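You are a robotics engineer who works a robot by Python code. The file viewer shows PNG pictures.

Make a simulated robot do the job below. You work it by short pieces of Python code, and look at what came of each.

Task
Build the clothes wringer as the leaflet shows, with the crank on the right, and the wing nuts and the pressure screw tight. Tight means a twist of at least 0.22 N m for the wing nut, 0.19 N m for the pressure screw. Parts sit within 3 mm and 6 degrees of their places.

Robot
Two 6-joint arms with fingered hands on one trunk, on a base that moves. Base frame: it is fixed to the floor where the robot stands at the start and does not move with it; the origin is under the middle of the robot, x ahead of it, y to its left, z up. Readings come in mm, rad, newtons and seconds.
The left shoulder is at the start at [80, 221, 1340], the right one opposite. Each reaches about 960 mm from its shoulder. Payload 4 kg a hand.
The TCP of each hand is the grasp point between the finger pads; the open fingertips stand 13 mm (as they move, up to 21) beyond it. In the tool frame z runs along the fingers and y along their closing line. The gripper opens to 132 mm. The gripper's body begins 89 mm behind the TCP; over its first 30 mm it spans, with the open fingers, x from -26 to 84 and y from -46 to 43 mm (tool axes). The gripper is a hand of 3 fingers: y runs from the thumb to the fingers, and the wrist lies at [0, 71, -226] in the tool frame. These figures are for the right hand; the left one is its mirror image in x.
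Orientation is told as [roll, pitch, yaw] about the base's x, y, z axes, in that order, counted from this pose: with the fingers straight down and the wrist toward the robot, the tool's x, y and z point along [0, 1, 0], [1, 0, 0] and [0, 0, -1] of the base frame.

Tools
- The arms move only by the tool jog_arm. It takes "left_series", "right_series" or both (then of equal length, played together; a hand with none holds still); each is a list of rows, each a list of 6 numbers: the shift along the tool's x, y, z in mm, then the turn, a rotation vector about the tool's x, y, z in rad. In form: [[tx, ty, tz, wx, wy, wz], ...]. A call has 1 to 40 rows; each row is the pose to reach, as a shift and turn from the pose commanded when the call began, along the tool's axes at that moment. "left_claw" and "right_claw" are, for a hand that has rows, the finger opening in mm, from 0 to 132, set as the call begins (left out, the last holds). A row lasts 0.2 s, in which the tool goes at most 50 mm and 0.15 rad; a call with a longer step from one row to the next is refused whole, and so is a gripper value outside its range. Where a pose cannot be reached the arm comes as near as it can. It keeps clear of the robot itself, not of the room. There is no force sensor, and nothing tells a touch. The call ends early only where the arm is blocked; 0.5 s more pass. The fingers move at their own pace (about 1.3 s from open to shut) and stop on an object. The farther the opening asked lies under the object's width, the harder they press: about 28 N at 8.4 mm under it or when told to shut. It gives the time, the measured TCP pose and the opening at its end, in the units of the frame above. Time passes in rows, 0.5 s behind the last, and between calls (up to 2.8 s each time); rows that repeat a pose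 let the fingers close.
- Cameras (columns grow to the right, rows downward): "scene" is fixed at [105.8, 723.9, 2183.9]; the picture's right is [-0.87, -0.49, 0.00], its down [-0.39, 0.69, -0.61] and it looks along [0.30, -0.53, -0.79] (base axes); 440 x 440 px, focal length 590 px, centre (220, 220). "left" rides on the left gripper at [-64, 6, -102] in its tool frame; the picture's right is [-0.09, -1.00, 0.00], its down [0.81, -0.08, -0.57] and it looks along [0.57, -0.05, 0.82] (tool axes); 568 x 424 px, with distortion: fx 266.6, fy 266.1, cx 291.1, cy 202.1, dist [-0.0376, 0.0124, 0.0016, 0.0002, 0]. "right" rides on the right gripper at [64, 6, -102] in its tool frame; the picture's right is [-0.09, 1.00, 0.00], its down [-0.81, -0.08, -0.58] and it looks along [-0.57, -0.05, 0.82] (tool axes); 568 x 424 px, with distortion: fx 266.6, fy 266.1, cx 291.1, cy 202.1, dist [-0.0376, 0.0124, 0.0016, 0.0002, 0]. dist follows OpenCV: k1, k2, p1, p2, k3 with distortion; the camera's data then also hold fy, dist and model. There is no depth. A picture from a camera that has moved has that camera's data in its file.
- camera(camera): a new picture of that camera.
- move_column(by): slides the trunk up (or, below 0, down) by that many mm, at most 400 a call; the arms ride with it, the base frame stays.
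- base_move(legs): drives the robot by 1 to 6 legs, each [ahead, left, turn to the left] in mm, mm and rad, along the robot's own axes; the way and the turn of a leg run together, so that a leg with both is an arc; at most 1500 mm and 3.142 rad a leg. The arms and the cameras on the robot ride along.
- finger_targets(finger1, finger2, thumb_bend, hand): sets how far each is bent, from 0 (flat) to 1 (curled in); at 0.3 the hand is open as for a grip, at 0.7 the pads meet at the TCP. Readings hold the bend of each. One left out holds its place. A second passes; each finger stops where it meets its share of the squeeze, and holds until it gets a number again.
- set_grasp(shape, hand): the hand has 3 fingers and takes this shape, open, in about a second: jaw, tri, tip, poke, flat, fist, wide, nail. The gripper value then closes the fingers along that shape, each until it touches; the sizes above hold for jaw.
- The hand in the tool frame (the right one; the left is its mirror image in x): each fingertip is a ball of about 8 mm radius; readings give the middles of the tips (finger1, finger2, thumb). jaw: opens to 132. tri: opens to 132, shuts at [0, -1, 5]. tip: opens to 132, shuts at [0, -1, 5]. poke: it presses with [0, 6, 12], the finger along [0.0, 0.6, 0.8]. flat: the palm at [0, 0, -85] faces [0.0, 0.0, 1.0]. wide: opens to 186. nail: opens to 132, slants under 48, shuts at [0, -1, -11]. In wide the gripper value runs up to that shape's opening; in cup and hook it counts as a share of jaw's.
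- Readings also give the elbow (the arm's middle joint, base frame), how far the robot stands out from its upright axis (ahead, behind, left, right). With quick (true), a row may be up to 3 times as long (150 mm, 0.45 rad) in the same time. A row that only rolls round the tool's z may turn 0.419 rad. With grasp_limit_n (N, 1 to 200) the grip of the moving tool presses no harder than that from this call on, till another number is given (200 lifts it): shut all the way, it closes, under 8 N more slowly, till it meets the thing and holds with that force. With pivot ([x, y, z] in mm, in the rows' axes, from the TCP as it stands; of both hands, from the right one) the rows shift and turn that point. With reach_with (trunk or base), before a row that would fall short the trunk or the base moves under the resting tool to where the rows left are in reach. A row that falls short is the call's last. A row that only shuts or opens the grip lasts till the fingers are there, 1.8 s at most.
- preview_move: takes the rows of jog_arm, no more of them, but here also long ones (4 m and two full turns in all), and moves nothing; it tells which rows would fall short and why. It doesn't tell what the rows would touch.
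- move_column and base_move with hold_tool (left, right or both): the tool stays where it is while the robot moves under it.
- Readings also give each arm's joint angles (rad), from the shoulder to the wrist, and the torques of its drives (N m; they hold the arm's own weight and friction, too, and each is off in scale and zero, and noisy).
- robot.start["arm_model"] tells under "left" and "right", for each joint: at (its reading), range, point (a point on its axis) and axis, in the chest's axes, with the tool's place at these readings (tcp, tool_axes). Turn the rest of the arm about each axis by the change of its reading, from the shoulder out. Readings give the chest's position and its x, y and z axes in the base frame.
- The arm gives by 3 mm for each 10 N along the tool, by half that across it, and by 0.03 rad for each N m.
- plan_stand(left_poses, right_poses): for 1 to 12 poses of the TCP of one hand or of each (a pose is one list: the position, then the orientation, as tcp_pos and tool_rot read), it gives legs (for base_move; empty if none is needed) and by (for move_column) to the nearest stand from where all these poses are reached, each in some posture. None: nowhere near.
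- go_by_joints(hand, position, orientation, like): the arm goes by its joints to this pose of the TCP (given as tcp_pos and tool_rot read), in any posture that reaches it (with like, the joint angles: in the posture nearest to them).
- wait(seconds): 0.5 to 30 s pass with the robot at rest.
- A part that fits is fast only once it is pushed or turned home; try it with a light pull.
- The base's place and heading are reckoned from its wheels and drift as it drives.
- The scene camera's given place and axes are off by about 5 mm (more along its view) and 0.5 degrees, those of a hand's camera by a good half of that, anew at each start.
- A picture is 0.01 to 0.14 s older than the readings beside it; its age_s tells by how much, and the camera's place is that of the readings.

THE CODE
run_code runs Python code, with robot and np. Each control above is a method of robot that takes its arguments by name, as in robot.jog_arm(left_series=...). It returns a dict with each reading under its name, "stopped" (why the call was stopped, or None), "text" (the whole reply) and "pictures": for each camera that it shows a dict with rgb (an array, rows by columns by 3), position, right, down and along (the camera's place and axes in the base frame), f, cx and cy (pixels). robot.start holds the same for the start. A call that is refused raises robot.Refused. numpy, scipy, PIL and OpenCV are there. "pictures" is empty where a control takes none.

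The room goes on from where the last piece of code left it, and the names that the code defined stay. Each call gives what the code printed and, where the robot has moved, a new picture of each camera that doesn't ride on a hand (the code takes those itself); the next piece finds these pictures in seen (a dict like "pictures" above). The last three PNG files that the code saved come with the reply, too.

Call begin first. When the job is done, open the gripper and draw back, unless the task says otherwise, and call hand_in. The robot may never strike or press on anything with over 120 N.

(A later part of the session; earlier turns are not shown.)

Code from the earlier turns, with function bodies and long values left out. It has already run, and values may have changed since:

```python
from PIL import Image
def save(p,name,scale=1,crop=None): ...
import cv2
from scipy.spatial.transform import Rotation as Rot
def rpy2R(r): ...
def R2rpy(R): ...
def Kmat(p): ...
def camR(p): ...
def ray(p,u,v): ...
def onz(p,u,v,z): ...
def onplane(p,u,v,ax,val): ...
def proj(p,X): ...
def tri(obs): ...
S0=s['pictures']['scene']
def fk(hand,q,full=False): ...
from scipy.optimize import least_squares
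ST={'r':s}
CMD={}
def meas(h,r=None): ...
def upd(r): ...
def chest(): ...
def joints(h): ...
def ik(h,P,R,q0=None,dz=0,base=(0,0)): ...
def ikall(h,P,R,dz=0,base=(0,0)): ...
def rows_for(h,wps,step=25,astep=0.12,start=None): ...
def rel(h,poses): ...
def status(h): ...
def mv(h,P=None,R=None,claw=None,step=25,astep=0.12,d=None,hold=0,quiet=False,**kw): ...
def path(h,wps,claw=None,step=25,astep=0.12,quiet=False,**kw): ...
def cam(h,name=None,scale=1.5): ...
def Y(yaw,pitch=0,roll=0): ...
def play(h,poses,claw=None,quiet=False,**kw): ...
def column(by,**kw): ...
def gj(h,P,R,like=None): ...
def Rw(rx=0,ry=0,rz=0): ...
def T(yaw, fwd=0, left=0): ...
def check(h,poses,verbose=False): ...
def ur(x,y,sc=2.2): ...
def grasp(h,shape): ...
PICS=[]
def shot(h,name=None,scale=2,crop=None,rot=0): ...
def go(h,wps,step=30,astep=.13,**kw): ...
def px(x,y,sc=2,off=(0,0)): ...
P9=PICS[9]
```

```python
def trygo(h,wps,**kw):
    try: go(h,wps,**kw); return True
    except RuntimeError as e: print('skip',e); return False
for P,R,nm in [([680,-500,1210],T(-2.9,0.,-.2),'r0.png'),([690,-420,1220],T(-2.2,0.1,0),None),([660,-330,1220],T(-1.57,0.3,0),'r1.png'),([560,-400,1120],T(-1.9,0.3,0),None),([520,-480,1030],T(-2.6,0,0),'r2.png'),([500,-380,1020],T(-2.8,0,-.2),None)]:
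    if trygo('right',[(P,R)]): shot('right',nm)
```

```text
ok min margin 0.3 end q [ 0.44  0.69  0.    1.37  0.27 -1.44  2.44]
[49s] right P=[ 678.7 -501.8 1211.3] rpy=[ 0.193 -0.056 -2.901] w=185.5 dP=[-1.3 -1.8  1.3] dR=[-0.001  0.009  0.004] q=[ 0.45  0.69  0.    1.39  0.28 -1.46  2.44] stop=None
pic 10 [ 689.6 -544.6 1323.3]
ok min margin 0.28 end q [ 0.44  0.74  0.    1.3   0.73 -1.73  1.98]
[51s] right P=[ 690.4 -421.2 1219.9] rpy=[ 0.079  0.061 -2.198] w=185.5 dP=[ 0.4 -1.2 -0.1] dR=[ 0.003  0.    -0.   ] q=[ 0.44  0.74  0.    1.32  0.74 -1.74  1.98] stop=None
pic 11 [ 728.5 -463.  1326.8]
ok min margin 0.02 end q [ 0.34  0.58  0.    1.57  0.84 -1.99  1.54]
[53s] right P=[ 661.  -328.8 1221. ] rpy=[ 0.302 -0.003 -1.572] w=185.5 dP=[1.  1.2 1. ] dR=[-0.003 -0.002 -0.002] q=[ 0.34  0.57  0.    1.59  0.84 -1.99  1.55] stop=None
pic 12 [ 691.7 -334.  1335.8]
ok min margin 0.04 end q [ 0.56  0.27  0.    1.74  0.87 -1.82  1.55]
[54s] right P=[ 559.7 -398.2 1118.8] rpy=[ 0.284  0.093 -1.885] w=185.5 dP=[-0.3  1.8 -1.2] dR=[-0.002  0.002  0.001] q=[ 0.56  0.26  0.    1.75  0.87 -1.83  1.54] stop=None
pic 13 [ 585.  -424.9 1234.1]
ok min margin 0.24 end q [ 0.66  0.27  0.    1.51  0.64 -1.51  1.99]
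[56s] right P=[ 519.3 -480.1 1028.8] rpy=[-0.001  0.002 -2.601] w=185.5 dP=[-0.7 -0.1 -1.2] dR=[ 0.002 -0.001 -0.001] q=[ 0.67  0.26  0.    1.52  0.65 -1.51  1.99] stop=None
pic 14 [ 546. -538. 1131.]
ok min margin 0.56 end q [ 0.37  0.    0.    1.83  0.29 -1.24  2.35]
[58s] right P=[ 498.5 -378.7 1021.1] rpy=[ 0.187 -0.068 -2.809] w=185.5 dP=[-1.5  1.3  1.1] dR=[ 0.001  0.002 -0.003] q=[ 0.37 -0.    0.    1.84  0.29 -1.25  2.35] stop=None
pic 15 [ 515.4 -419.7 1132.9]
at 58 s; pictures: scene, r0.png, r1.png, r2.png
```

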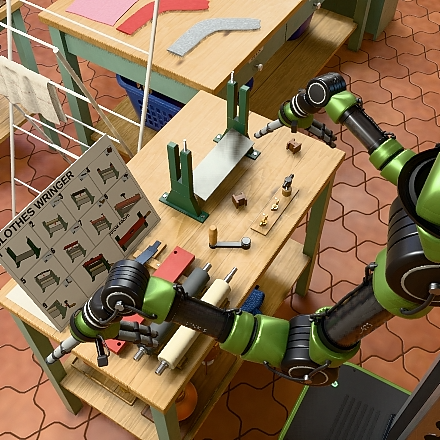

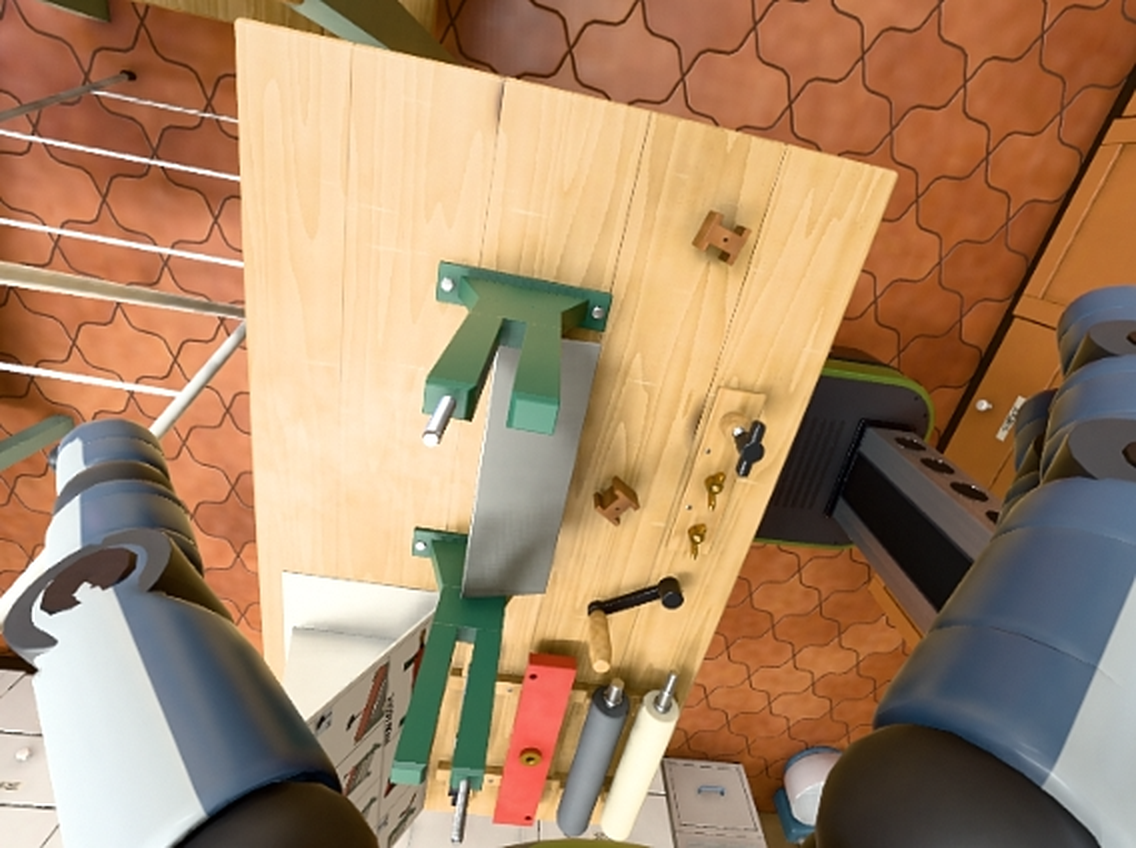

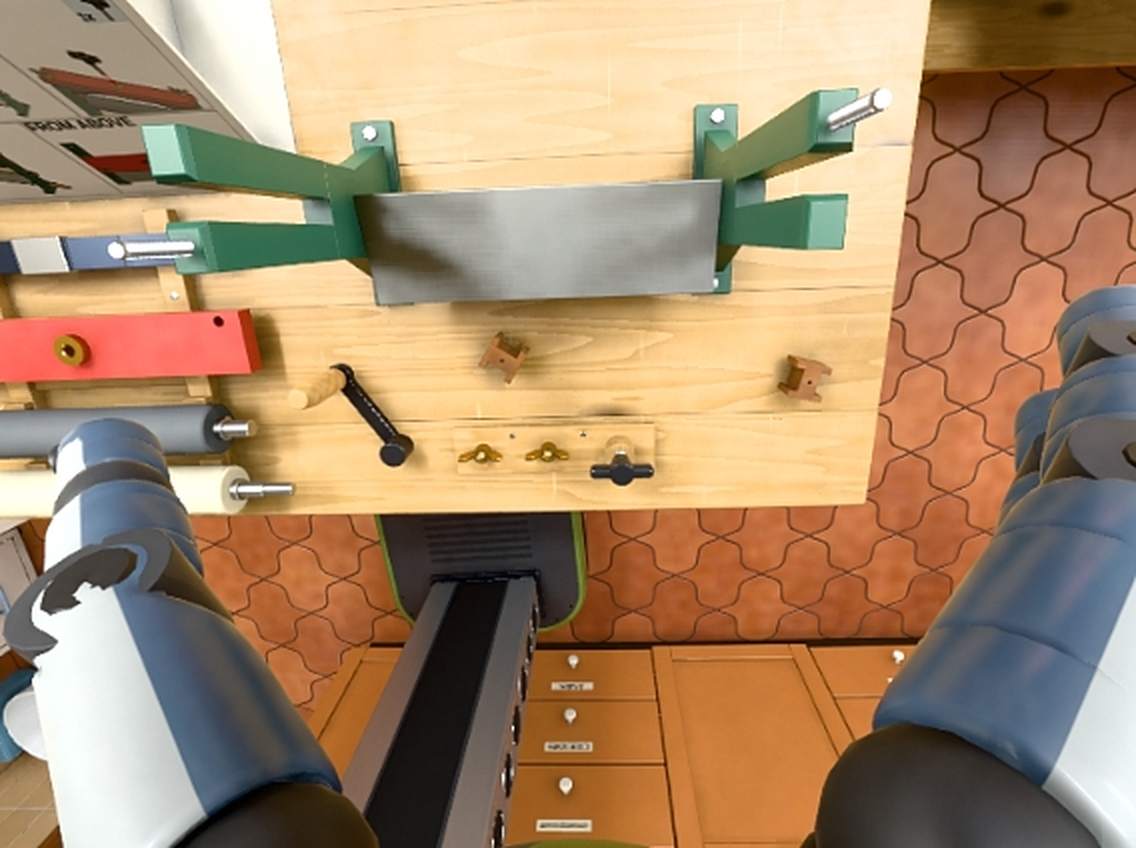

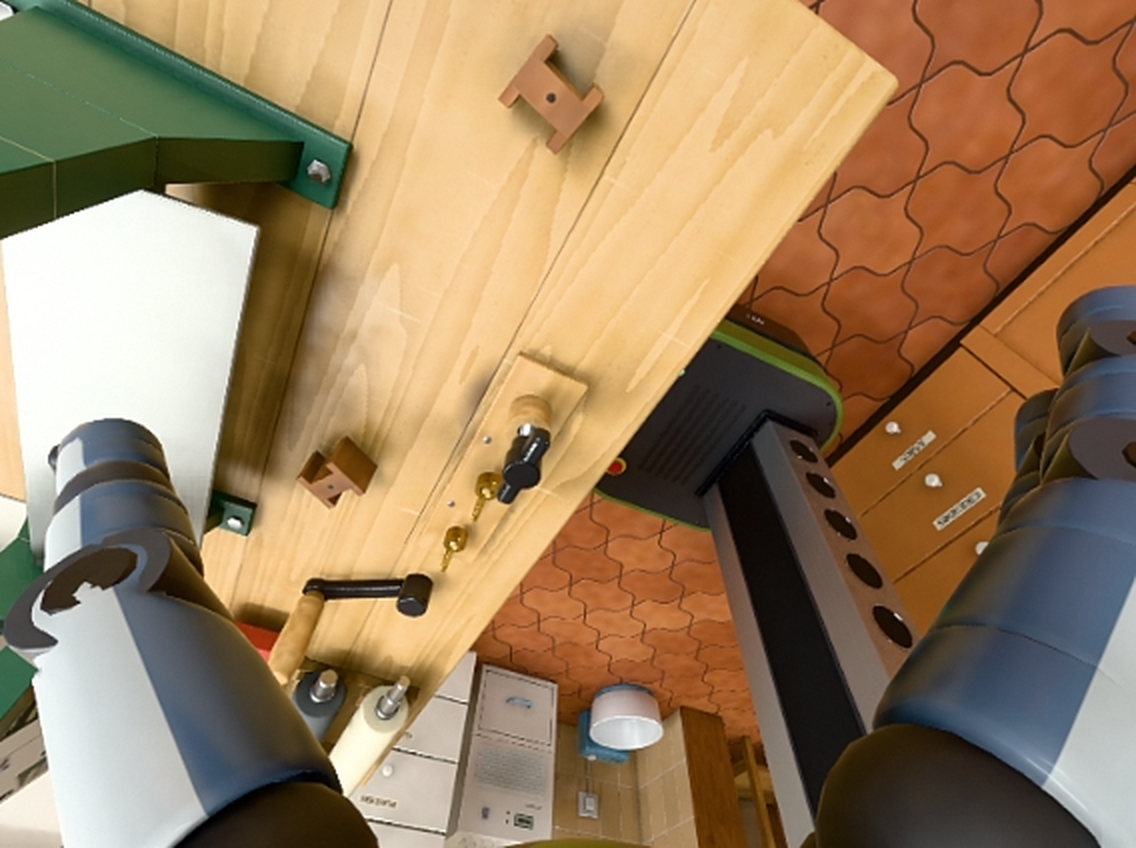

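```python
if trygo('right',[([500,-330,960],T(-2.7,0,-.1))]): shot('right','r0.png')
trygo('right',[([500,-380,1100],T(-2.7,0,0)),([520,-400,1220],T(-2.9,0,0))])
gj('right',[560,-300,1220],Y(2.3),like=[0.04,0.42,0,1.82,-0.5,-1.7,-2.5]); shot('right')
for P,R,nm in [([620,-290,1200],T(1.57,0.35,0),'r1.png'),([680,-200,1210],T(2.6,0.,-0.1),None),([620,-60,1200],T(3.0,0,-0.2),None),([560,-150,1100],T(2.2,0.2,0),None),([540,-260,1050],T(1.57,0.4,0),'r2.png')]:
    if trygo('right',[(P,R)]): shot('right',nm)
```

```text
ok min margin 0.67 end q [ 0.31 -0.02  0.    1.67  0.42 -1.14  2.28]
[60s] right P=[ 498.7 -329.3  960.7] rpy=[ 0.089 -0.046 -2.702] w=185.5 dP=[-1.3  0.7  0.7] dR=[-0.     0.004 -0.   ] q=[ 0.32 -0.03  0.    1.69  0.42 -1.14  2.27] stop=None
pic 16 [ 520.6 -378.8 1067.1]
ok min margin 0.22 end q [ 0.48  0.32  0.    2.04  0.45 -1.78  2.65]
[63s] right P=[ 519.4 -399.6 1221.2] rpy=[ 0.     0.    -2.895] w=185.5 dP=[-0.6  0.4  1.2] dR=[0.    0.    0.005] q=[ 0.49  0.32  0.    2.06  0.46 -1.8   2.65] stop=None
[69s] right P=[ 559.7 -299.7 1220.2] rpy=[-0.003 -0.001  2.298] w=185.5 dP=[-0.3  0.3  0.2] dR=[ 0.003 -0.002 -0.002] q=[ 0.06  0.35  0.    2.02 -0.48 -1.79 -2.61] stop=None
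pic 17 [ 508.7 -337.6 1321.9]
ok min margin 0.2 end q [-0.01  0.36  0.    1.87 -0.73 -1.81 -1.77]
[71s] right P=[ 619.7 -288.6 1200.7] rpy=[-0.348  0.002  1.57 ] w=185.5 dP=[-0.3  1.4  0.7] dR=[-0.002  0.002 -0.   ] q=[-0.    0.36  0.    1.87 -0.73 -1.81 -1.77] stop=None
pic 18 [ 525.6 -283.1 1274.2]
ok min margin 0.23 end q [-0.15  0.58  0.    1.56 -0.5  -1.56 -2.63]
[73s] right P=[ 680.  -200.8 1208.8] rpy=[0.09  0.054 2.6  ] w=185.5 dP=[ 0.  -0.8 -1.2] dR=[-0.005  0.    -0.002] q=[-0.15  0.57  0.    1.58 -0.51 -1.56 -2.64] stop=None
pic 19 [ 641.5 -241.1 1316.3]
ok min margin 0.2 end q [-0.43  0.5   0.    1.67 -0.51 -1.58 -2.8 ]
[76s] right P=[ 621.9  -59.9 1200.1] rpy=[0.201 0.026 3.   ] w=185.5 dP=[1.9 0.1 0.1] dR=[-0.003  0.002 -0.003] q=[-0.43  0.5   0.    1.68 -0.51 -1.59 -2.8 ] stop=None
pic 20 [ 606.5  -99.7 1311.6]
ok min margin 0.31 end q [-0.31  0.14  0.    1.86 -0.71 -1.55 -1.98]
[78s] right P=[ 559.7 -149.5 1100.4] rpy=[-0.162  0.114  2.192] w=185.5 dP=[-0.3  0.5  0.4] dR=[0.002 0.002 0.001] q=[-0.32  0.13  0.    1.88 -0.71 -1.55 -1.99] stop=None
pic 21 [ 485.2 -182.3 1189.8]
ok min margin 0.46 end q [-0.08 -0.01  0.    1.87 -0.73 -1.54 -1.44]
[80s] right P=[ 541.  -259.9 1050.8] rpy=[-0.4    0.     1.568] w=185.5 dP=[1.  0.1 0.8] dR=[-0.     0.    -0.002] q=[-0.08 -0.01  0.    1.88 -0.73 -1.55 -1.44] stop=None
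pic 22 [ 441.7 -252.4 1120.9]
at 80 s; pictures: scene, r0.png, r1.png, r2.png
```

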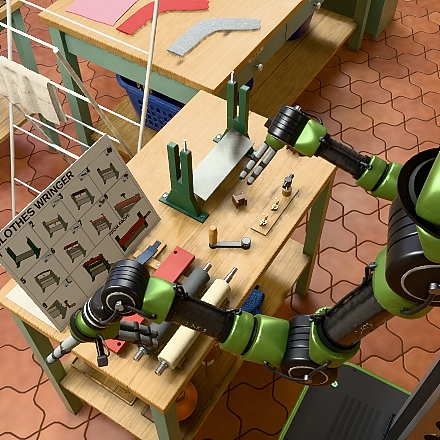

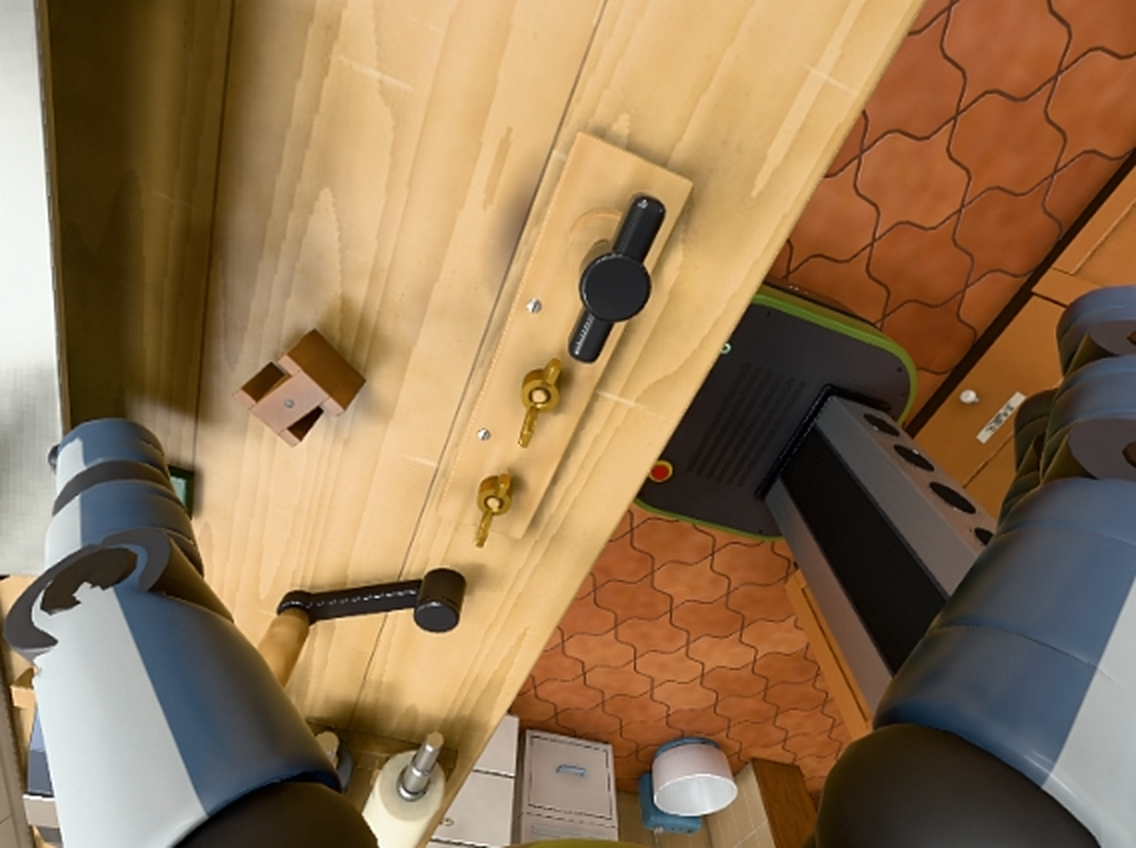

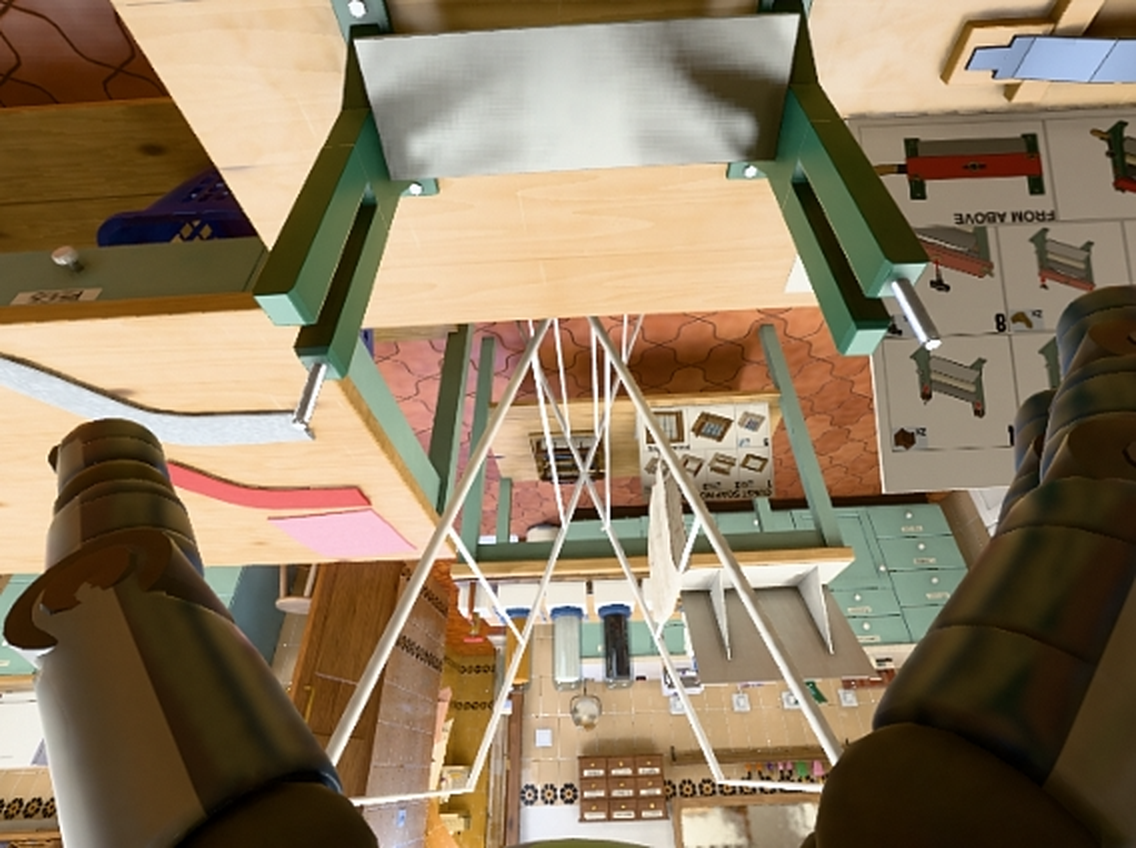

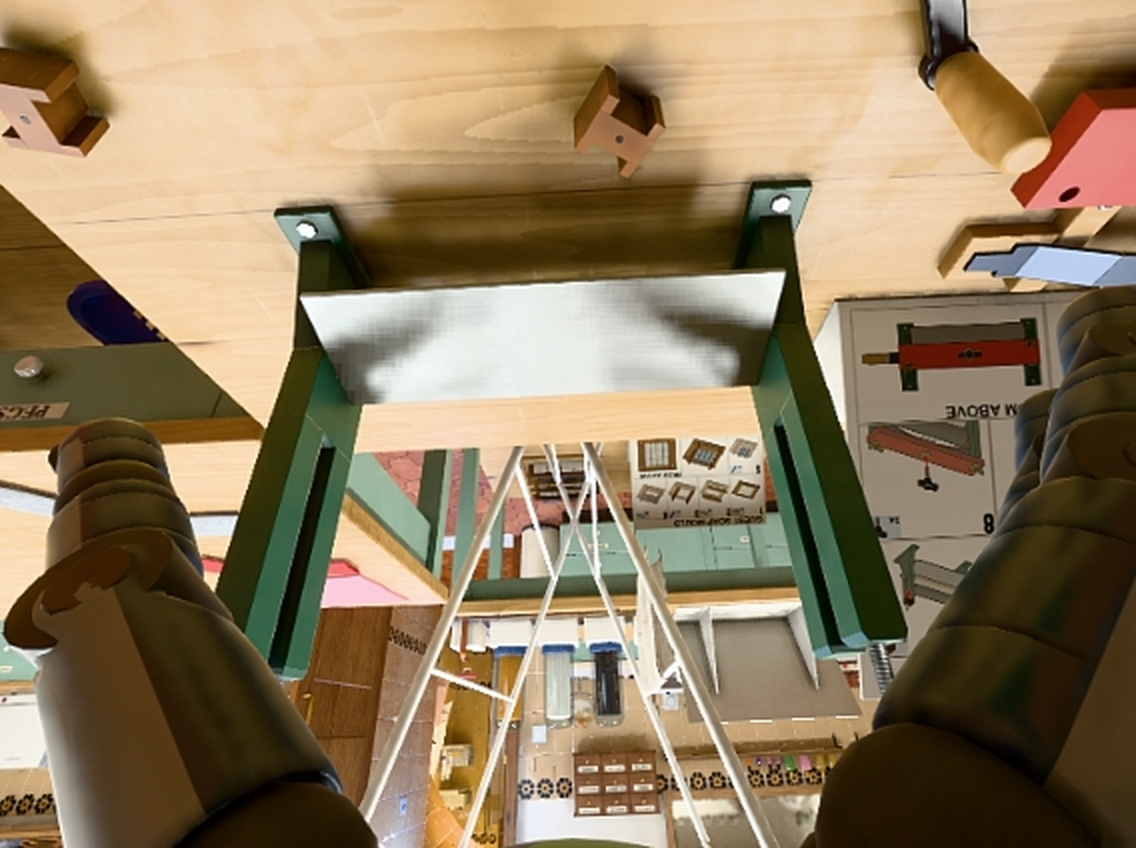

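```python
import itertools,pickle
from scipy.sparse import lil_matrix
KH=Kmat(PICS[0]); DH=np.array(PICS[0]['dist'],float)
def handmask(h):
    m=np.full((424,568),255,np.uint8)
    if h=='right':
        cv2.fillPoly(m,[np.array([(0,280),(20,215),(45,200),(95,210),(110,290),(180,385),(200,424),(0,424)]),np.array([(568,135),(520,140),(495,210),(480,280),(425,355),(395,424),(568,424)])],0)
    else:
        cv2.fillPoly(m,[np.array([(0,140),(65,140),(90,210),(100,280),(160,345),(190,424),(0,424)]),np.array([(568,280),(555,205),(490,200),(465,260),(390,375),(375,424),(568,424)])],0)
    m[400:]=0; return m
sift=cv2.SIFT_create(nfeatures=3000,contrastThreshold=0.015)
def feats(p):
    g=cv2.cvtColor(p['rgb'],cv2.COLOR_RGB2GRAY); g=cv2.createCLAHE(2.0,(4,4)).apply(g)
    g=cv2.resize(g,None,fx=2,fy=2,interpolation=cv2.INTER_CUBIC); m=cv2.resize(handmask(p['hand']),None,fx=2,fy=2,interpolation=cv2.INTER_NEAREST)
    k,d=sift.detectAndCompute(g,m)
    uv=(np.array([x.pt for x in k])-0.25+.5)/2-.5
    d=np.sqrt(d/(d.sum(1,keepdims=True)+1e-9))
    n=cv2.undistortPoints(uv[:,None].astype(float),KH,DH)[:,0]
    return uv,d.astype(np.float32),np.c_[n,np.ones(len(n))],np.array([x.size for x in k])/2
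FT=[feats(p) for p in PICS]
M=[]
for i,j in itertools.combinations(range(len(PICS)),2):
    a,b=FT[i],FT[j]
    Ra,Rb=camR(PICS[i]),camR(PICS[j]); Ca,Cb=PICS[i]['position'],PICS[j]['position']
    ra=a[2]@Ra.T; rb=b[2]@Rb.T; ra/=np.linalg.norm(ra,axis=1)[:,None]; rb/=np.linalg.norm(rb,axis=1)[:,None]
    t=Cb-Ca; na=np.cross(t,ra); na/=np.linalg.norm(na,axis=1)[:,None]
    epi=np.abs(na@rb.T)
    sim=a[1]@b[1].T; D=np.sqrt(np.maximum(2-2*sim,0)); D[epi>0.06]=9
    j1=D.argmin(1); d1=D[np.arange(len(D)),j1]; i1=D.argmin(0)
    D2=D.copy(); D2[np.arange(len(D)),j1]=9; d2=D2.min(1)
    ok=(i1[j1]==np.arange(len(D)))&(d1<0.72*d2)&(d1<.45)&(a[3]<14)
    for ii in np.where(ok)[0]:
        jj=j1[ii]; A=np.c_[ra[ii],-rb[jj]]; l=np.linalg.lstsq(A,t,rcond=None)[0]
        if l.min()>60 and l.max()<5000 and 0.6<(a[3][ii]*l[0])/(b[3][jj]*l[1])<1.6: M.append((i,ii,j,jj))
print(len(M))
from collections import Counter
print(Counter((m[0],m[2]) for m in M).most_common(60))
```

```text
17179
[((3, 4), 457), ((1, 3), 415), ((7, 8), 394), ((15, 16), 376), ((5, 6), 367), ((0, 5), 346), ((17, 19), 333), ((17, 21), 290), ((1, 4), 278), ((4, 5), 267), ((1, 2), 262), ((20, 21), 250), ((9, 14), 247), ((19, 21), 246), ((14, 15), 240), ((14, 16), 239), ((4, 20), 229), ((4, 6), 227), ((18, 22), 217), ((19, 20), 215), ((0, 4), 213), ((0, 1), 211), ((4, 21), 211), ((10, 11), 211), ((0, 3), 210), ((13, 15), 209), ((0, 6), 198), ((9, 10), 195), ((9, 13), 190), ((11, 12), 187), ((0, 8), 185), ((9, 11), 180), ((0, 7), 178), ((2, 3), 178), ((5, 8), 174), ((13, 16), 172), ((9, 16), 166), ((12, 13), 166), ((3, 5), 165), ((9, 15), 156), ((17, 20), 154), ((3, 20), 146), ((6, 8), 144), ((3, 6), 142), ((5, 7), 139), ((13, 14), 139), ((3, 21), 137), ((4, 8), 135), ((11, 13), 126), ((10, 13), 121), ((2, 4), 119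), ((9, 12), 119), ((4, 7), 117), ((6, 20), 116), ((17, 18), 116), ((10, 15), 115), ((1, 5), 111), ((3, 7), 107), ((6, 21), 107), ((10, 12), 107)]
at 80 s; pictures: none, as the robot has not moved
```

```python
Ma=np.array(M); NP=len(PICS)
na=np.array([FT[i][2][ii] for i,ii,j,jj in M]); nb=np.array([FT[j][2][jj] for i,ii,j,jj in M])
Rn=np.array([camR(p) for p in PICS]); Cn=np.array([p['position'] for p in PICS]); hid=np.array([0 if p['hand']=='left' else 1 for p in PICS])
def poses(x):
    mo=x[:12].reshape(2,6); e=x[12:].reshape(NP,6) if len(x)>12 else np.zeros((NP,6))
    d=mo[hid]+e
    return Rn@Rot.from_rotvec(d[:,3:]/1000).as_matrix(), Cn+np.einsum('nij,nj->ni',Rn,d[:,:3])
def epires(x,sel):
    R,C=poses(x); I,J=Ma[sel,0],Ma[sel,2]
    ra=np.einsum('nij,nj->ni',R[I],na[sel]); rb=np.einsum('nij,nj->ni',R[J],nb[sel]); t=C[J]-C[I]
    la=np.einsum('nji,nj->ni',R[I],np.cross(rb,t)); lb=np.einsum('nji,nj->ni',R[J],np.cross(t,ra))
    v=np.einsum('ni,ni->n',np.cross(t,ra),rb)
    return 266*v/np.sqrt((la[:,:2]**2).sum(1)+(lb[:,:2]**2).sum(1))
sel=np.ones(len(M),bool)
o=least_squares(lambda x:np.r_[epires(x,sel),x/np.tile([3,3,3,6,6,6],2)],np.zeros(12),loss='cauchy',f_scale=1.)
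print(o.x.reshape(2,6),np.median(np.abs(epires(np.zeros(12),sel))),np.median(np.abs(epires(o.x,sel))))
x0=np.r_[o.x,np.zeros(NP*6)]; sel=np.abs(epires(o.x,sel))<2.5
def rf(x):
    r=epires(x,sel); r=np.sign(r)*np.sqrt(np.log1p((r/.4)**2))*.6
    return np.r_[r,x[:12]/np.tile([3,3,3,6,6,6],2),x[12:]/np.tile([.4,.4,.4,1.5,1.5,1.5],NP)]
o2=least_squares(rf,x0,max_nfev=25)
print(o2.x[:12].reshape(2,6),np.median(np.abs(epires(o2.x,sel))));print(o2.x[12:].reshape(NP,6).round(1))
print(np.sqrt(np.diag(np.linalg.inv(o2.jac.T@o2.jac)))[:12])
```

```text
[[ 1.445 -2.26  -3.18   1.697 -0.734  4.261]
 [ 1.293 -1.246 -0.23   0.589 -3.926  1.004]] 0.7154506514546775 0.43448711009073054
[[ 1.005 -1.82  -3.744  1.789 -0.832  4.695]
 [ 1.112 -1.224 -0.307  0.34  -3.703  1.986]] 0.16425198822228793
[[ 0.1  0.2 -0.2  0.2 -1.2 -0.3]
 [ 0.5 -0.2 -0.   1.   1.3  0.5]
 [-0.6 -0.  -0.2 -0.3 -0.  -0.6]
 [-0.   0.2  0.5 -1.8 -0.6 -0.1]
 [-0.3 -0.3  0.3  2.3 -0.3  1. ]
 [-0.2 -0.1  0.1 -0.8  0.  -0.4]
 [ 0.4  0.2 -0.3 -0.1  0.8 -0.4]
 [ 0.5  0.   0.1 -0.4  0.5  0.6]
 [-0.3 -0.  -0.4  0.2 -0.5  0. ]
 [ 0.3 -0.3 -0.3  0.5  0.4  0.1]
 [-0.3  0.2  0.2 -0.2 -1.1 -0.1]
 [ 0.2 -0.  -0.   1.1 -0.1 -0.6]
 [-0.1  0.4 -0.3 -1.  -1.1  0.2]
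 [ 0.1  0.1 -0.   0.4  0.7  1.2]
 [-0.2  0.1  0.  -1.6 -1.3  0.3]
 [ 0.  -0.   0.   0.5  1.3  0.4]
 [-0.4 -0.  -0.1 -1.6  2.5 -0.7]
 [ 0.1 -0.2 -0.2 -1.8  0.  -1.1]
 [ 0.3 -0.2 -0.  -0.2  0.3 -1.1]
 [ 0.3  0.1  0.5  1.1  0.1  1.7]
 [ 0.1 -0.1 -0.7  1.1  0.1 -0.8]
 [ 0.3 -0.   0.5  1.3 -0.8  0.4]
 [-0.6 -0.   0.5  0.5 -1.3  0.3]]
[0.242 0.378 0.533 0.734 0.7   0.733 0.214 0.354 0.515 0.543 0.572 0.653]
at 80 s; pictures: none, as the robot has not moved
```

```python
MO={'left':o2.x[:6].copy(),'right':o2.x[6:12].copy()}
Rf,Cf=poses(o2.x)
def setpose(p,R,C):
    p.setdefault('nom',(camR(p),np.array(p['position'])))
    p['position']=np.array(C);p['right'],p['down'],p['along']=R[:,0].copy(),R[:,1].copy(),R[:,2].copy()
for p,R,C in zip(PICS,Rf,Cf): setpose(p,R,C)
def shot(h,name=None,scale=2,crop=None):
    p=cam(h); p['hand']=h; p['tcp']=meas(h); p['cmd']=CMD[h]; p['id']=len(PICS); p['tips']=np.array(ST['r'][h+'_fingertips']); p['q']=joints(h); PICS.append(p)
    R=camR(p); setpose(p,R@Rot.from_rotvec(MO[h][3:]/1000).as_matrix(),p['position']+R@MO[h][:3])
    if name: save(p,name,scale,crop)
    print('pic',p['id'],np.round(p['position'],1)); return p
def t3(*obs,sc=2):
    X,r=tri([(PICS[i],*px(x,y,sc)) for i,x,y in obs]); print(X.round(1),[list(map(float,a)) for a in r]); return X
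print('studR');sR=t3((9,170,135),(10,431,438),(12,882,98),(18,298,428))
print('studL');sL=t3((9,246,614),(10,457,838),(12,116,250),(18,933,345))
print('block2');b2=t3((9,650,66),(10,722,238),(12,805,378),(14,551,98),(22,25,119))
print('block1');b1=t3((9,499,354),(10,615,507),(12,502,360),(14,330,485),(16,289,404),(22,620,139))
print('tab');t3((9,857,35),(10,896,173),(12,865,502),(14,897,82))
print('plate screw');t3((14,486,440),(16,533,305),(12,583,434))
print('nut2');t3((14,488,490),(16,540,397),(12,547,453))
print('nut1');t3((14,455,542),(16,494,502),(12,481,455))
print('screw top');t3((14,523,474),(16,614,288),(12,621,476),(10,751,451))
print('hub top');t3((14,411,603),(16,437,612),(12,393,454),(2,442,270),(1,336,583))
print('handle top');t3((2,585,277),(1,480,601),(12,298,400),(22,1028,155))
print('brass');t3((0,579,406),(1,703,179),(4,787,186),(7,519,531),(12,68,352))
print('hole R');t3((0,532,604),(1,634,441),(2,771,53),(4,482,178),(12,218,322),(22,1070,194))
print('hole L');t3((0,631,166),(4,1075,188),(7,655,349))
```

```text
studR
[ 729.2 -437.4 1128.1] [[-0.8, -0.2], [-0.6, 0.5], [0.9, 0.6], [0.2, -0.8]]
studL
[ 705.2 -145.5 1127.4] [[0.1, -1.0], [-0.6, 2.0], [0.4, 0.2], [-0.3, -1.1]]
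block2
[ 550.2 -512.7  868.6] [[-0.7, -0.5], [0.2, 0.6], [1.4, 1.2], [-1.1, -0.7], [2.5, -0.8]]
block1
[ 592.8 -239.1  871.2] [[-0.5, -0.8], [0.7, 0.6], [-0.4, -0.2], [0.0, 0.5], [0.1, -0.8], [-0.2, -0.4]]
tab
[ 404.9 -587.3  839.7] [[-0.1, -0.6], [0.1, 0.1], [-0.1, 0.3], [-0.3, 0.1]]
plate screw
[ 507.7 -304.7  849.5] [[0.0, 0.0], [0.1, 0.2], [0.1, -0.1]]
nut2
[ 492.5 -267.7  856.5] [[-0.3, -0.0], [0.1, -0.6], [-0.2, 0.3]]
nut1
[ 496.3 -202.8  856.6] [[-0.1, 0.4], [0.2, -0.8], [-0.1, -0.1]]
screw top
[ 488.4 -338.2  906.7] [[-0.1, -0.2], [1.1, 0.1], [0.1, -0.8], [0.5, 0.5]]
hub top
[ 506.7 -118.7  862.5] [[0.4, 0.5], [-0.0, 0.1], [0.3, -0.2], [0.3, 0.2], [0.4, -0.4]]
handle top
[585.  -73.6 922.9] [[-0.4, 0.4], [-0.2, -0.0], [-0.7, -0.2], [-1.0, -0.5]]
brass
[638.5 159.  879.7] [[-0.4, -0.3], [-0.1, -0.2], [0.0, -0.1], [-0.3, 0.3], [-0.1, -0.6]]
hole R
[650.6  13.3 872. ] [[-0.1, 0.3], [0.1, 0.1], [-0.2, -0.3], [0.1, -0.2], [-0.2, -0.2], [-0.1, -0.1]]
hole L
[627.  304.5 872.3] [[-0.1, -0.2], [-0.2, 0.1], [-0.0, 0.1]]
at 80 s; pictures: none, as the robot has not moved
```

```python
from PIL import ImageDraw
def zoom(p,X,half=40,sc=6,lines=None,pts=None,gain=1.,grid=True):
    if isinstance(p,int): p=PICS[p]
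    c=proj(p,X)[0] if len(X)==3 else np.array(X,float)
    hx,hy=(half,half) if np.isscalar(half) else half
    u0,v0=int(round(c[0]))-hx,int(round(c[1]))-hy
    im=Image.fromarray(np.clip(255*(p['rgb']/255.)**(1/gain),0,255).astype(np.uint8)).crop((u0,v0,u0+2*hx,v0+2*hy)).resize((2*hx*sc,2*hy*sc),Image.BICUBIC)
    d=ImageDraw.Draw(im)
    f=lambda uv:((uv[0]-u0+.5)*sc-.5,(uv[1]-v0+.5)*sc-.5)
    if grid:
        st=10 if sc>=4 else 20
        for u in range((u0//st+1)*st,u0+2*hx,st): x=f((u,0))[0]; d.line([(x,0),(x,7)],fill=(0,0,255)); d.text((x+2,6),str(u),fill=(0,0,255))
        for v in range((v0//st+1)*st,v0+2*hy,st): y=f((0,v))[1]; d.line([(0,y),(7,y)],fill=(0,0,255)); d.text((8,y-5),str(v),fill=(0,0,255))
    for L in (lines or []):
        L=np.array(L,float)
        if ((L-p['position'])@p['along']).min()<15: continue
        d.line([f(q) for q in proj(p,L)],fill=(255,0,255),width=1)
    for Q in (pts if pts is not None else []):
        x,y=f(proj(p,Q)[0]); d.line([(x-4,y),(x+4,y)],fill=(0,255,255)); d.line([(x,y-4),(x,y+4)],fill=(0,255,255))
    d.text((im.width-150,im.height-14),f"pic {p.get('id')} o=({u0},{v0}) x{sc}",fill=(255,0,0))
    im.info['o']=(p.get('id'),u0,v0,sc)
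    return im
SH={}
def sheet(ims,name,cols=2):
    w=max(i.width for i in ims);h=max(i.height for i in ims);rows=-(-len(ims)//cols)
    S=Image.new('RGB',(w*cols,h*rows)); SH[name]=(w,h,cols,[i.info.get('o') for i in ims])
    for k,i in enumerate(ims): S.paste(i,((k%cols)*w,(k//cols)*h))
    S.save(name)
def sp(name,x,y):
    w,h,cols,os=SH[name]; k=int(y//h)*cols+int(x//w); i,u0,v0,sc=os[k]
    return PICS[i],(x%w+.5)/sc-.5+u0,(y%h+.5)/sc-.5+v0
def ts(name,*xy):
    X,r=tri([sp(name,x,y) for x,y in xy]); print(X.round(1),[list(map(float,a)) for a in r]); return X
def zs(name,x,y,z): return onz(*sp(name,x,y),z)
sheet([zoom(i,[708,-437,1100],55,5) for i in (9,10,11,12)],'a.png')
sheet([zoom(i,[725,-146,1100],55,5) for i in (12,19,20,17)],'b.png')
```

```text
at 80 s; pictures: a.png, b.png
```

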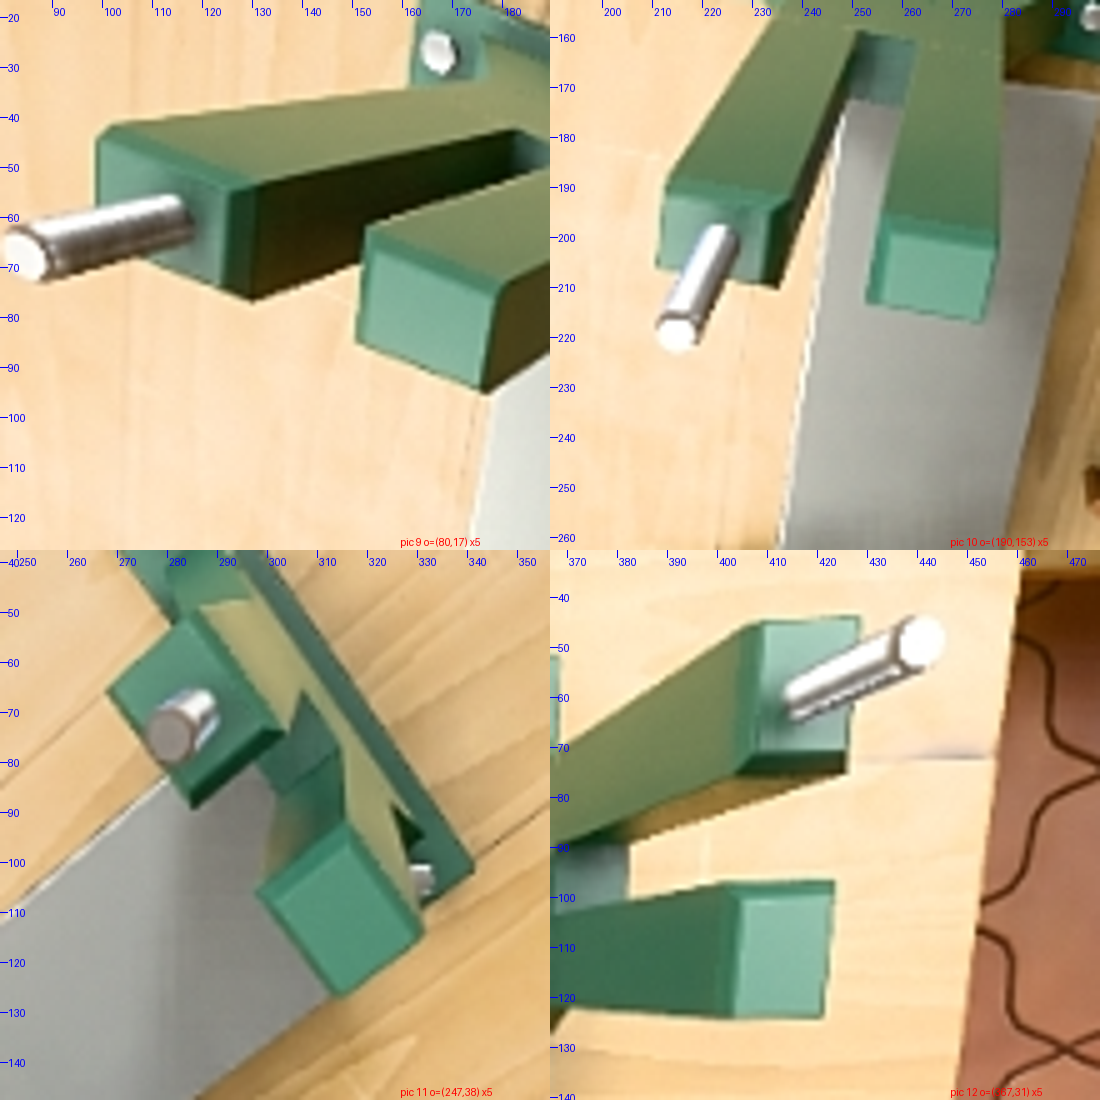

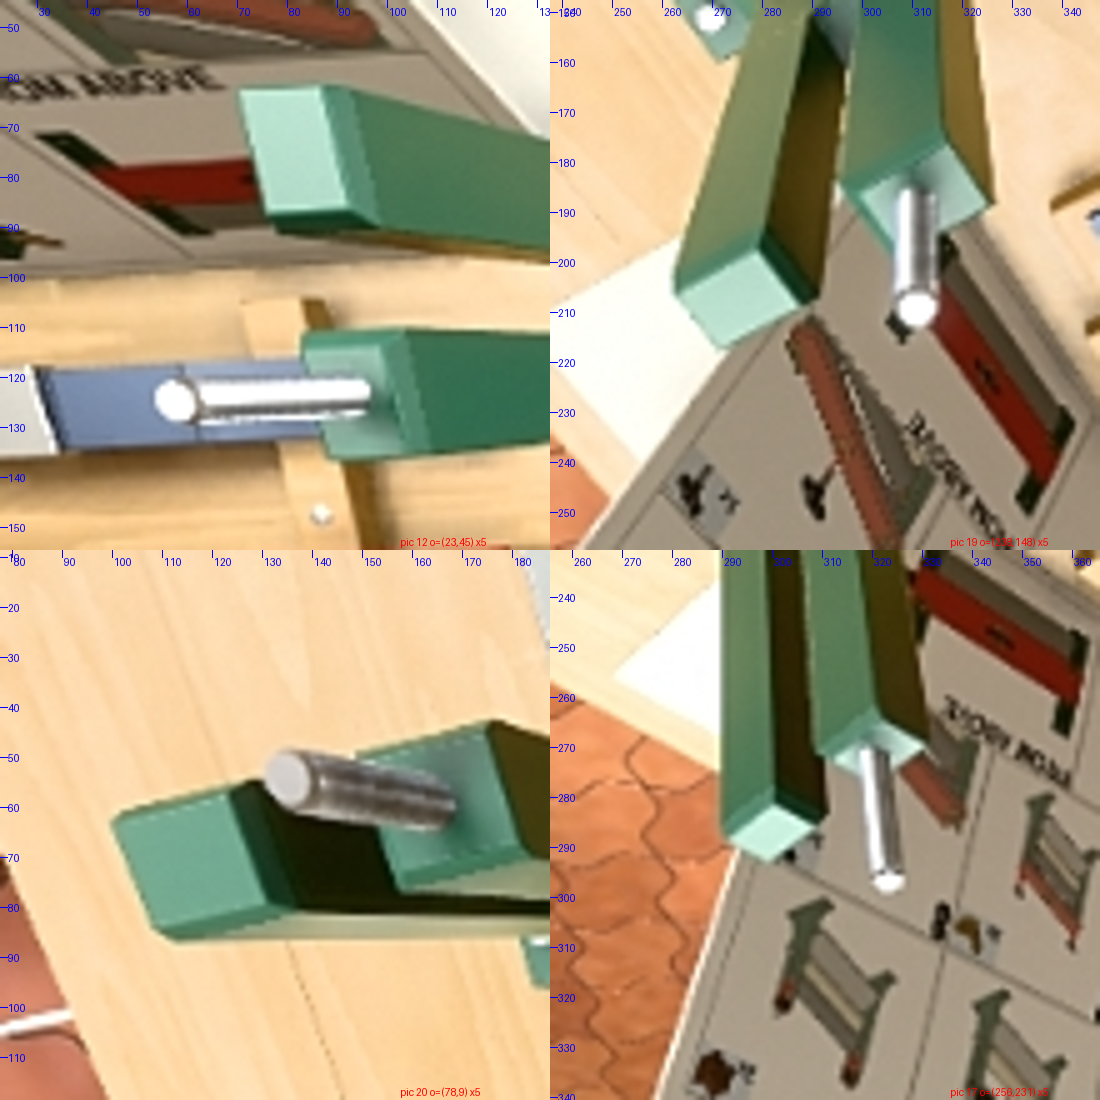

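```python
print('studR');sR=ts('a.png',(25,258),(677,333),(170,738),(922,641))
print('studL');sL=ts('b.png',(175,401),(917,309),(287,779),(889,881))
print('R front post top corners')
c1=ts('a.png',(356,341),(878,304),(273,908),(741,898))   # inner, slot side
c2=ts('a.png',(487,392),(984,322),(343,996),(735,1018))  # inner, front
c3=ts('a.png',(497,296),(994,246),(418,938),(822,1016))  # outer, front
c4=ts('a.png',(366,240),(889,231),(349,851),(832,895))   # outer, slot
print('L back post top')
d1=ts('b.png',(240,90),(724,348),(153,923))
d2=ts('b.png',(321,87),(676,292),(113,822))
d3=ts('b.png',(346,208),(754,254),(229,792))
d4=ts('b.png',(265,211),(798,305),(264,894))
FC=(sR+sL)/2; print(FC,np.linalg.norm(sR-sL))
print((c1+c2+c3+c4)/4,(d1+d2+d3+d4)/4)
print('slot floor');ts('a.png',(857,30),(303,692));ts('a.png',(917,40),(340,748));ts('a.png',(848,101),(263,727));
```

```text
studR
[ 729.2 -437.  1127.7] [[-0.2, -0.6], [-0.3, 0.4], [0.1, -0.2], [-0.4, 0.7]]
studL
[ 705.4 -144.9 1127.6] [[-0.4, 0.0], [0.0, 0.0], [-0.1, -0.1], [-0.1, -0.2]]
R front post top corners
[ 698.4 -427.3 1090.2] [[0.7, 0.4], [-0.0, 0.5], [-0.0, -1.0], [0.2, 0.1]]
[ 677.7 -426.3 1089.4] [[-1.0, -0.7], [-0.2, -0.1], [0.3, 0.2], [-0.7, 0.8]]
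[ 677.4 -442.4 1088.8] [[-0.2, -0.2], [0.2, 0.1], [0.0, -0.0], [-0.1, -0.0]]
[ 697.6 -443.3 1090. ] [[0.9, 1.6], [0.1, 0.2], [-0.1, -1.7], [0.6, 0.0]]
L back post top
[ 757.  -140.5 1089.3] [[-0.3, 0.5], [-0.7, -0.2], [0.3, 0.4]]
[ 756.2 -155.7 1089.3] [[0.1, -0.0], [0.1, 0.1], [-0.0, -0.1]]
[ 736.6 -154.5 1090. ] [[-0.0, -0.0], [0.6, -0.8], [-1.1, 0.5]]
[ 737.3 -139.9 1090.1] [[0.5, 0.4], [0.1, -0.0], [-0.6, 0.3]]
[ 717.291 -290.95  1127.641] 292.9727148564335
[ 687.778 -434.806 1089.596] [ 746.792 -147.635 1089.664]
slot floor
[ 716.5 -445.7  961.2] [[0.6, 0.4], [-0.2, -0.8]]
[ 700.1 -444.2  957.5] [[0.4, 0.3], [-0.1, -0.6]]
[ 716.4 -434.8  988.8] [[-0.5, -0.3], [0.2, 0.6]]
at 80 s; pictures: none, as the robot has not moved
```

```python
WA=-0.0607; WO=np.array([717.3,-291.0,840.]); WR=Rw(0,0,WA)
def W(x,y=None,z=None):
    v=np.array(x if y is None else [x,y,z],float); return WO+v@WR.T
def Wi(P): return (np.array(P,float)-WO)@WR
def box(x0,x1,y0,y1,z0,z1,f=None):
    f=f or W
    L=[[(x0,y0,z),(x1,y0,z),(x1,y1,z),(x0,y1,z),(x0,y0,z)] for z in(z0,z1)]+[[(x,y,z0),(x,y,z1)] for x in(x0,x1) for y in(y0,y1)]
    return [f(np.array(l,float)) for l in L]
def circ(c,r,ax,f=None,n=32):
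    f=f or W; t=np.linspace(0,2*np.pi,n+1); a,b=[i for i in range(3) if i!=ax]
    P=np.tile(np.array(c,float),(n+1,1)); P[:,a]+=r*np.cos(t); P[:,b]+=r*np.sin(t); return f(P)
for k,v in dict(sR=sR,sL=sL,c1=c1,c2=c2,c3=c3,c4=c4,d1=d1,d2=d2,d3=d3,d4=d4,b1=b1,b2=b2).items(): print(k,Wi(v).round(1))
FRAME=[]
for sy in(-145,145):
    FRAME+=box(8.5,31,sy-10,sy+10,118,246)+box(-31,-8.5,sy-10,sy+10,118,246)
sheet([zoom(i,W(0,-145,170),70,4,FRAME) for i in (9,10,12,15)],'a.png')
sheet([zoom(0,[490,0,880],(70,45),4),zoom(1,[510,0,880],(70,45),4),zoom(12,[510,0,880],(70,45),4),zoom(20,[510,0,880],(70,45),4),zoom(21,[510,0,880],(70,45),4),zoom(16,[510,0,880],(70,45),4)],'b.png')
sheet([zoom(i,[525,300,880],(70,45),4) for i in (0,7,8,5)],'c.png')
```

```text
sR [  20.7 -145.   287.7]
sL [-20.8 145.1 287.6]
c1 [ -10.6 -137.2  250.2]
c2 [ -31.3 -137.5  249.4]
c3 [ -30.6 -153.5  248.8]
c4 [ -10.4 -153.2  250. ]
d1 [ 30.5 152.6 249.3]
d2 [ 30.6 137.4 249.3]
d3 [ 11.  137.5 250. ]
d4 [ 10.8 152.1 250.1]
b1 [-127.4   44.2   31.2]
b2 [-153.3 -231.4   28.6]
at 80 s; pictures: a.png, b.png, c.png
```

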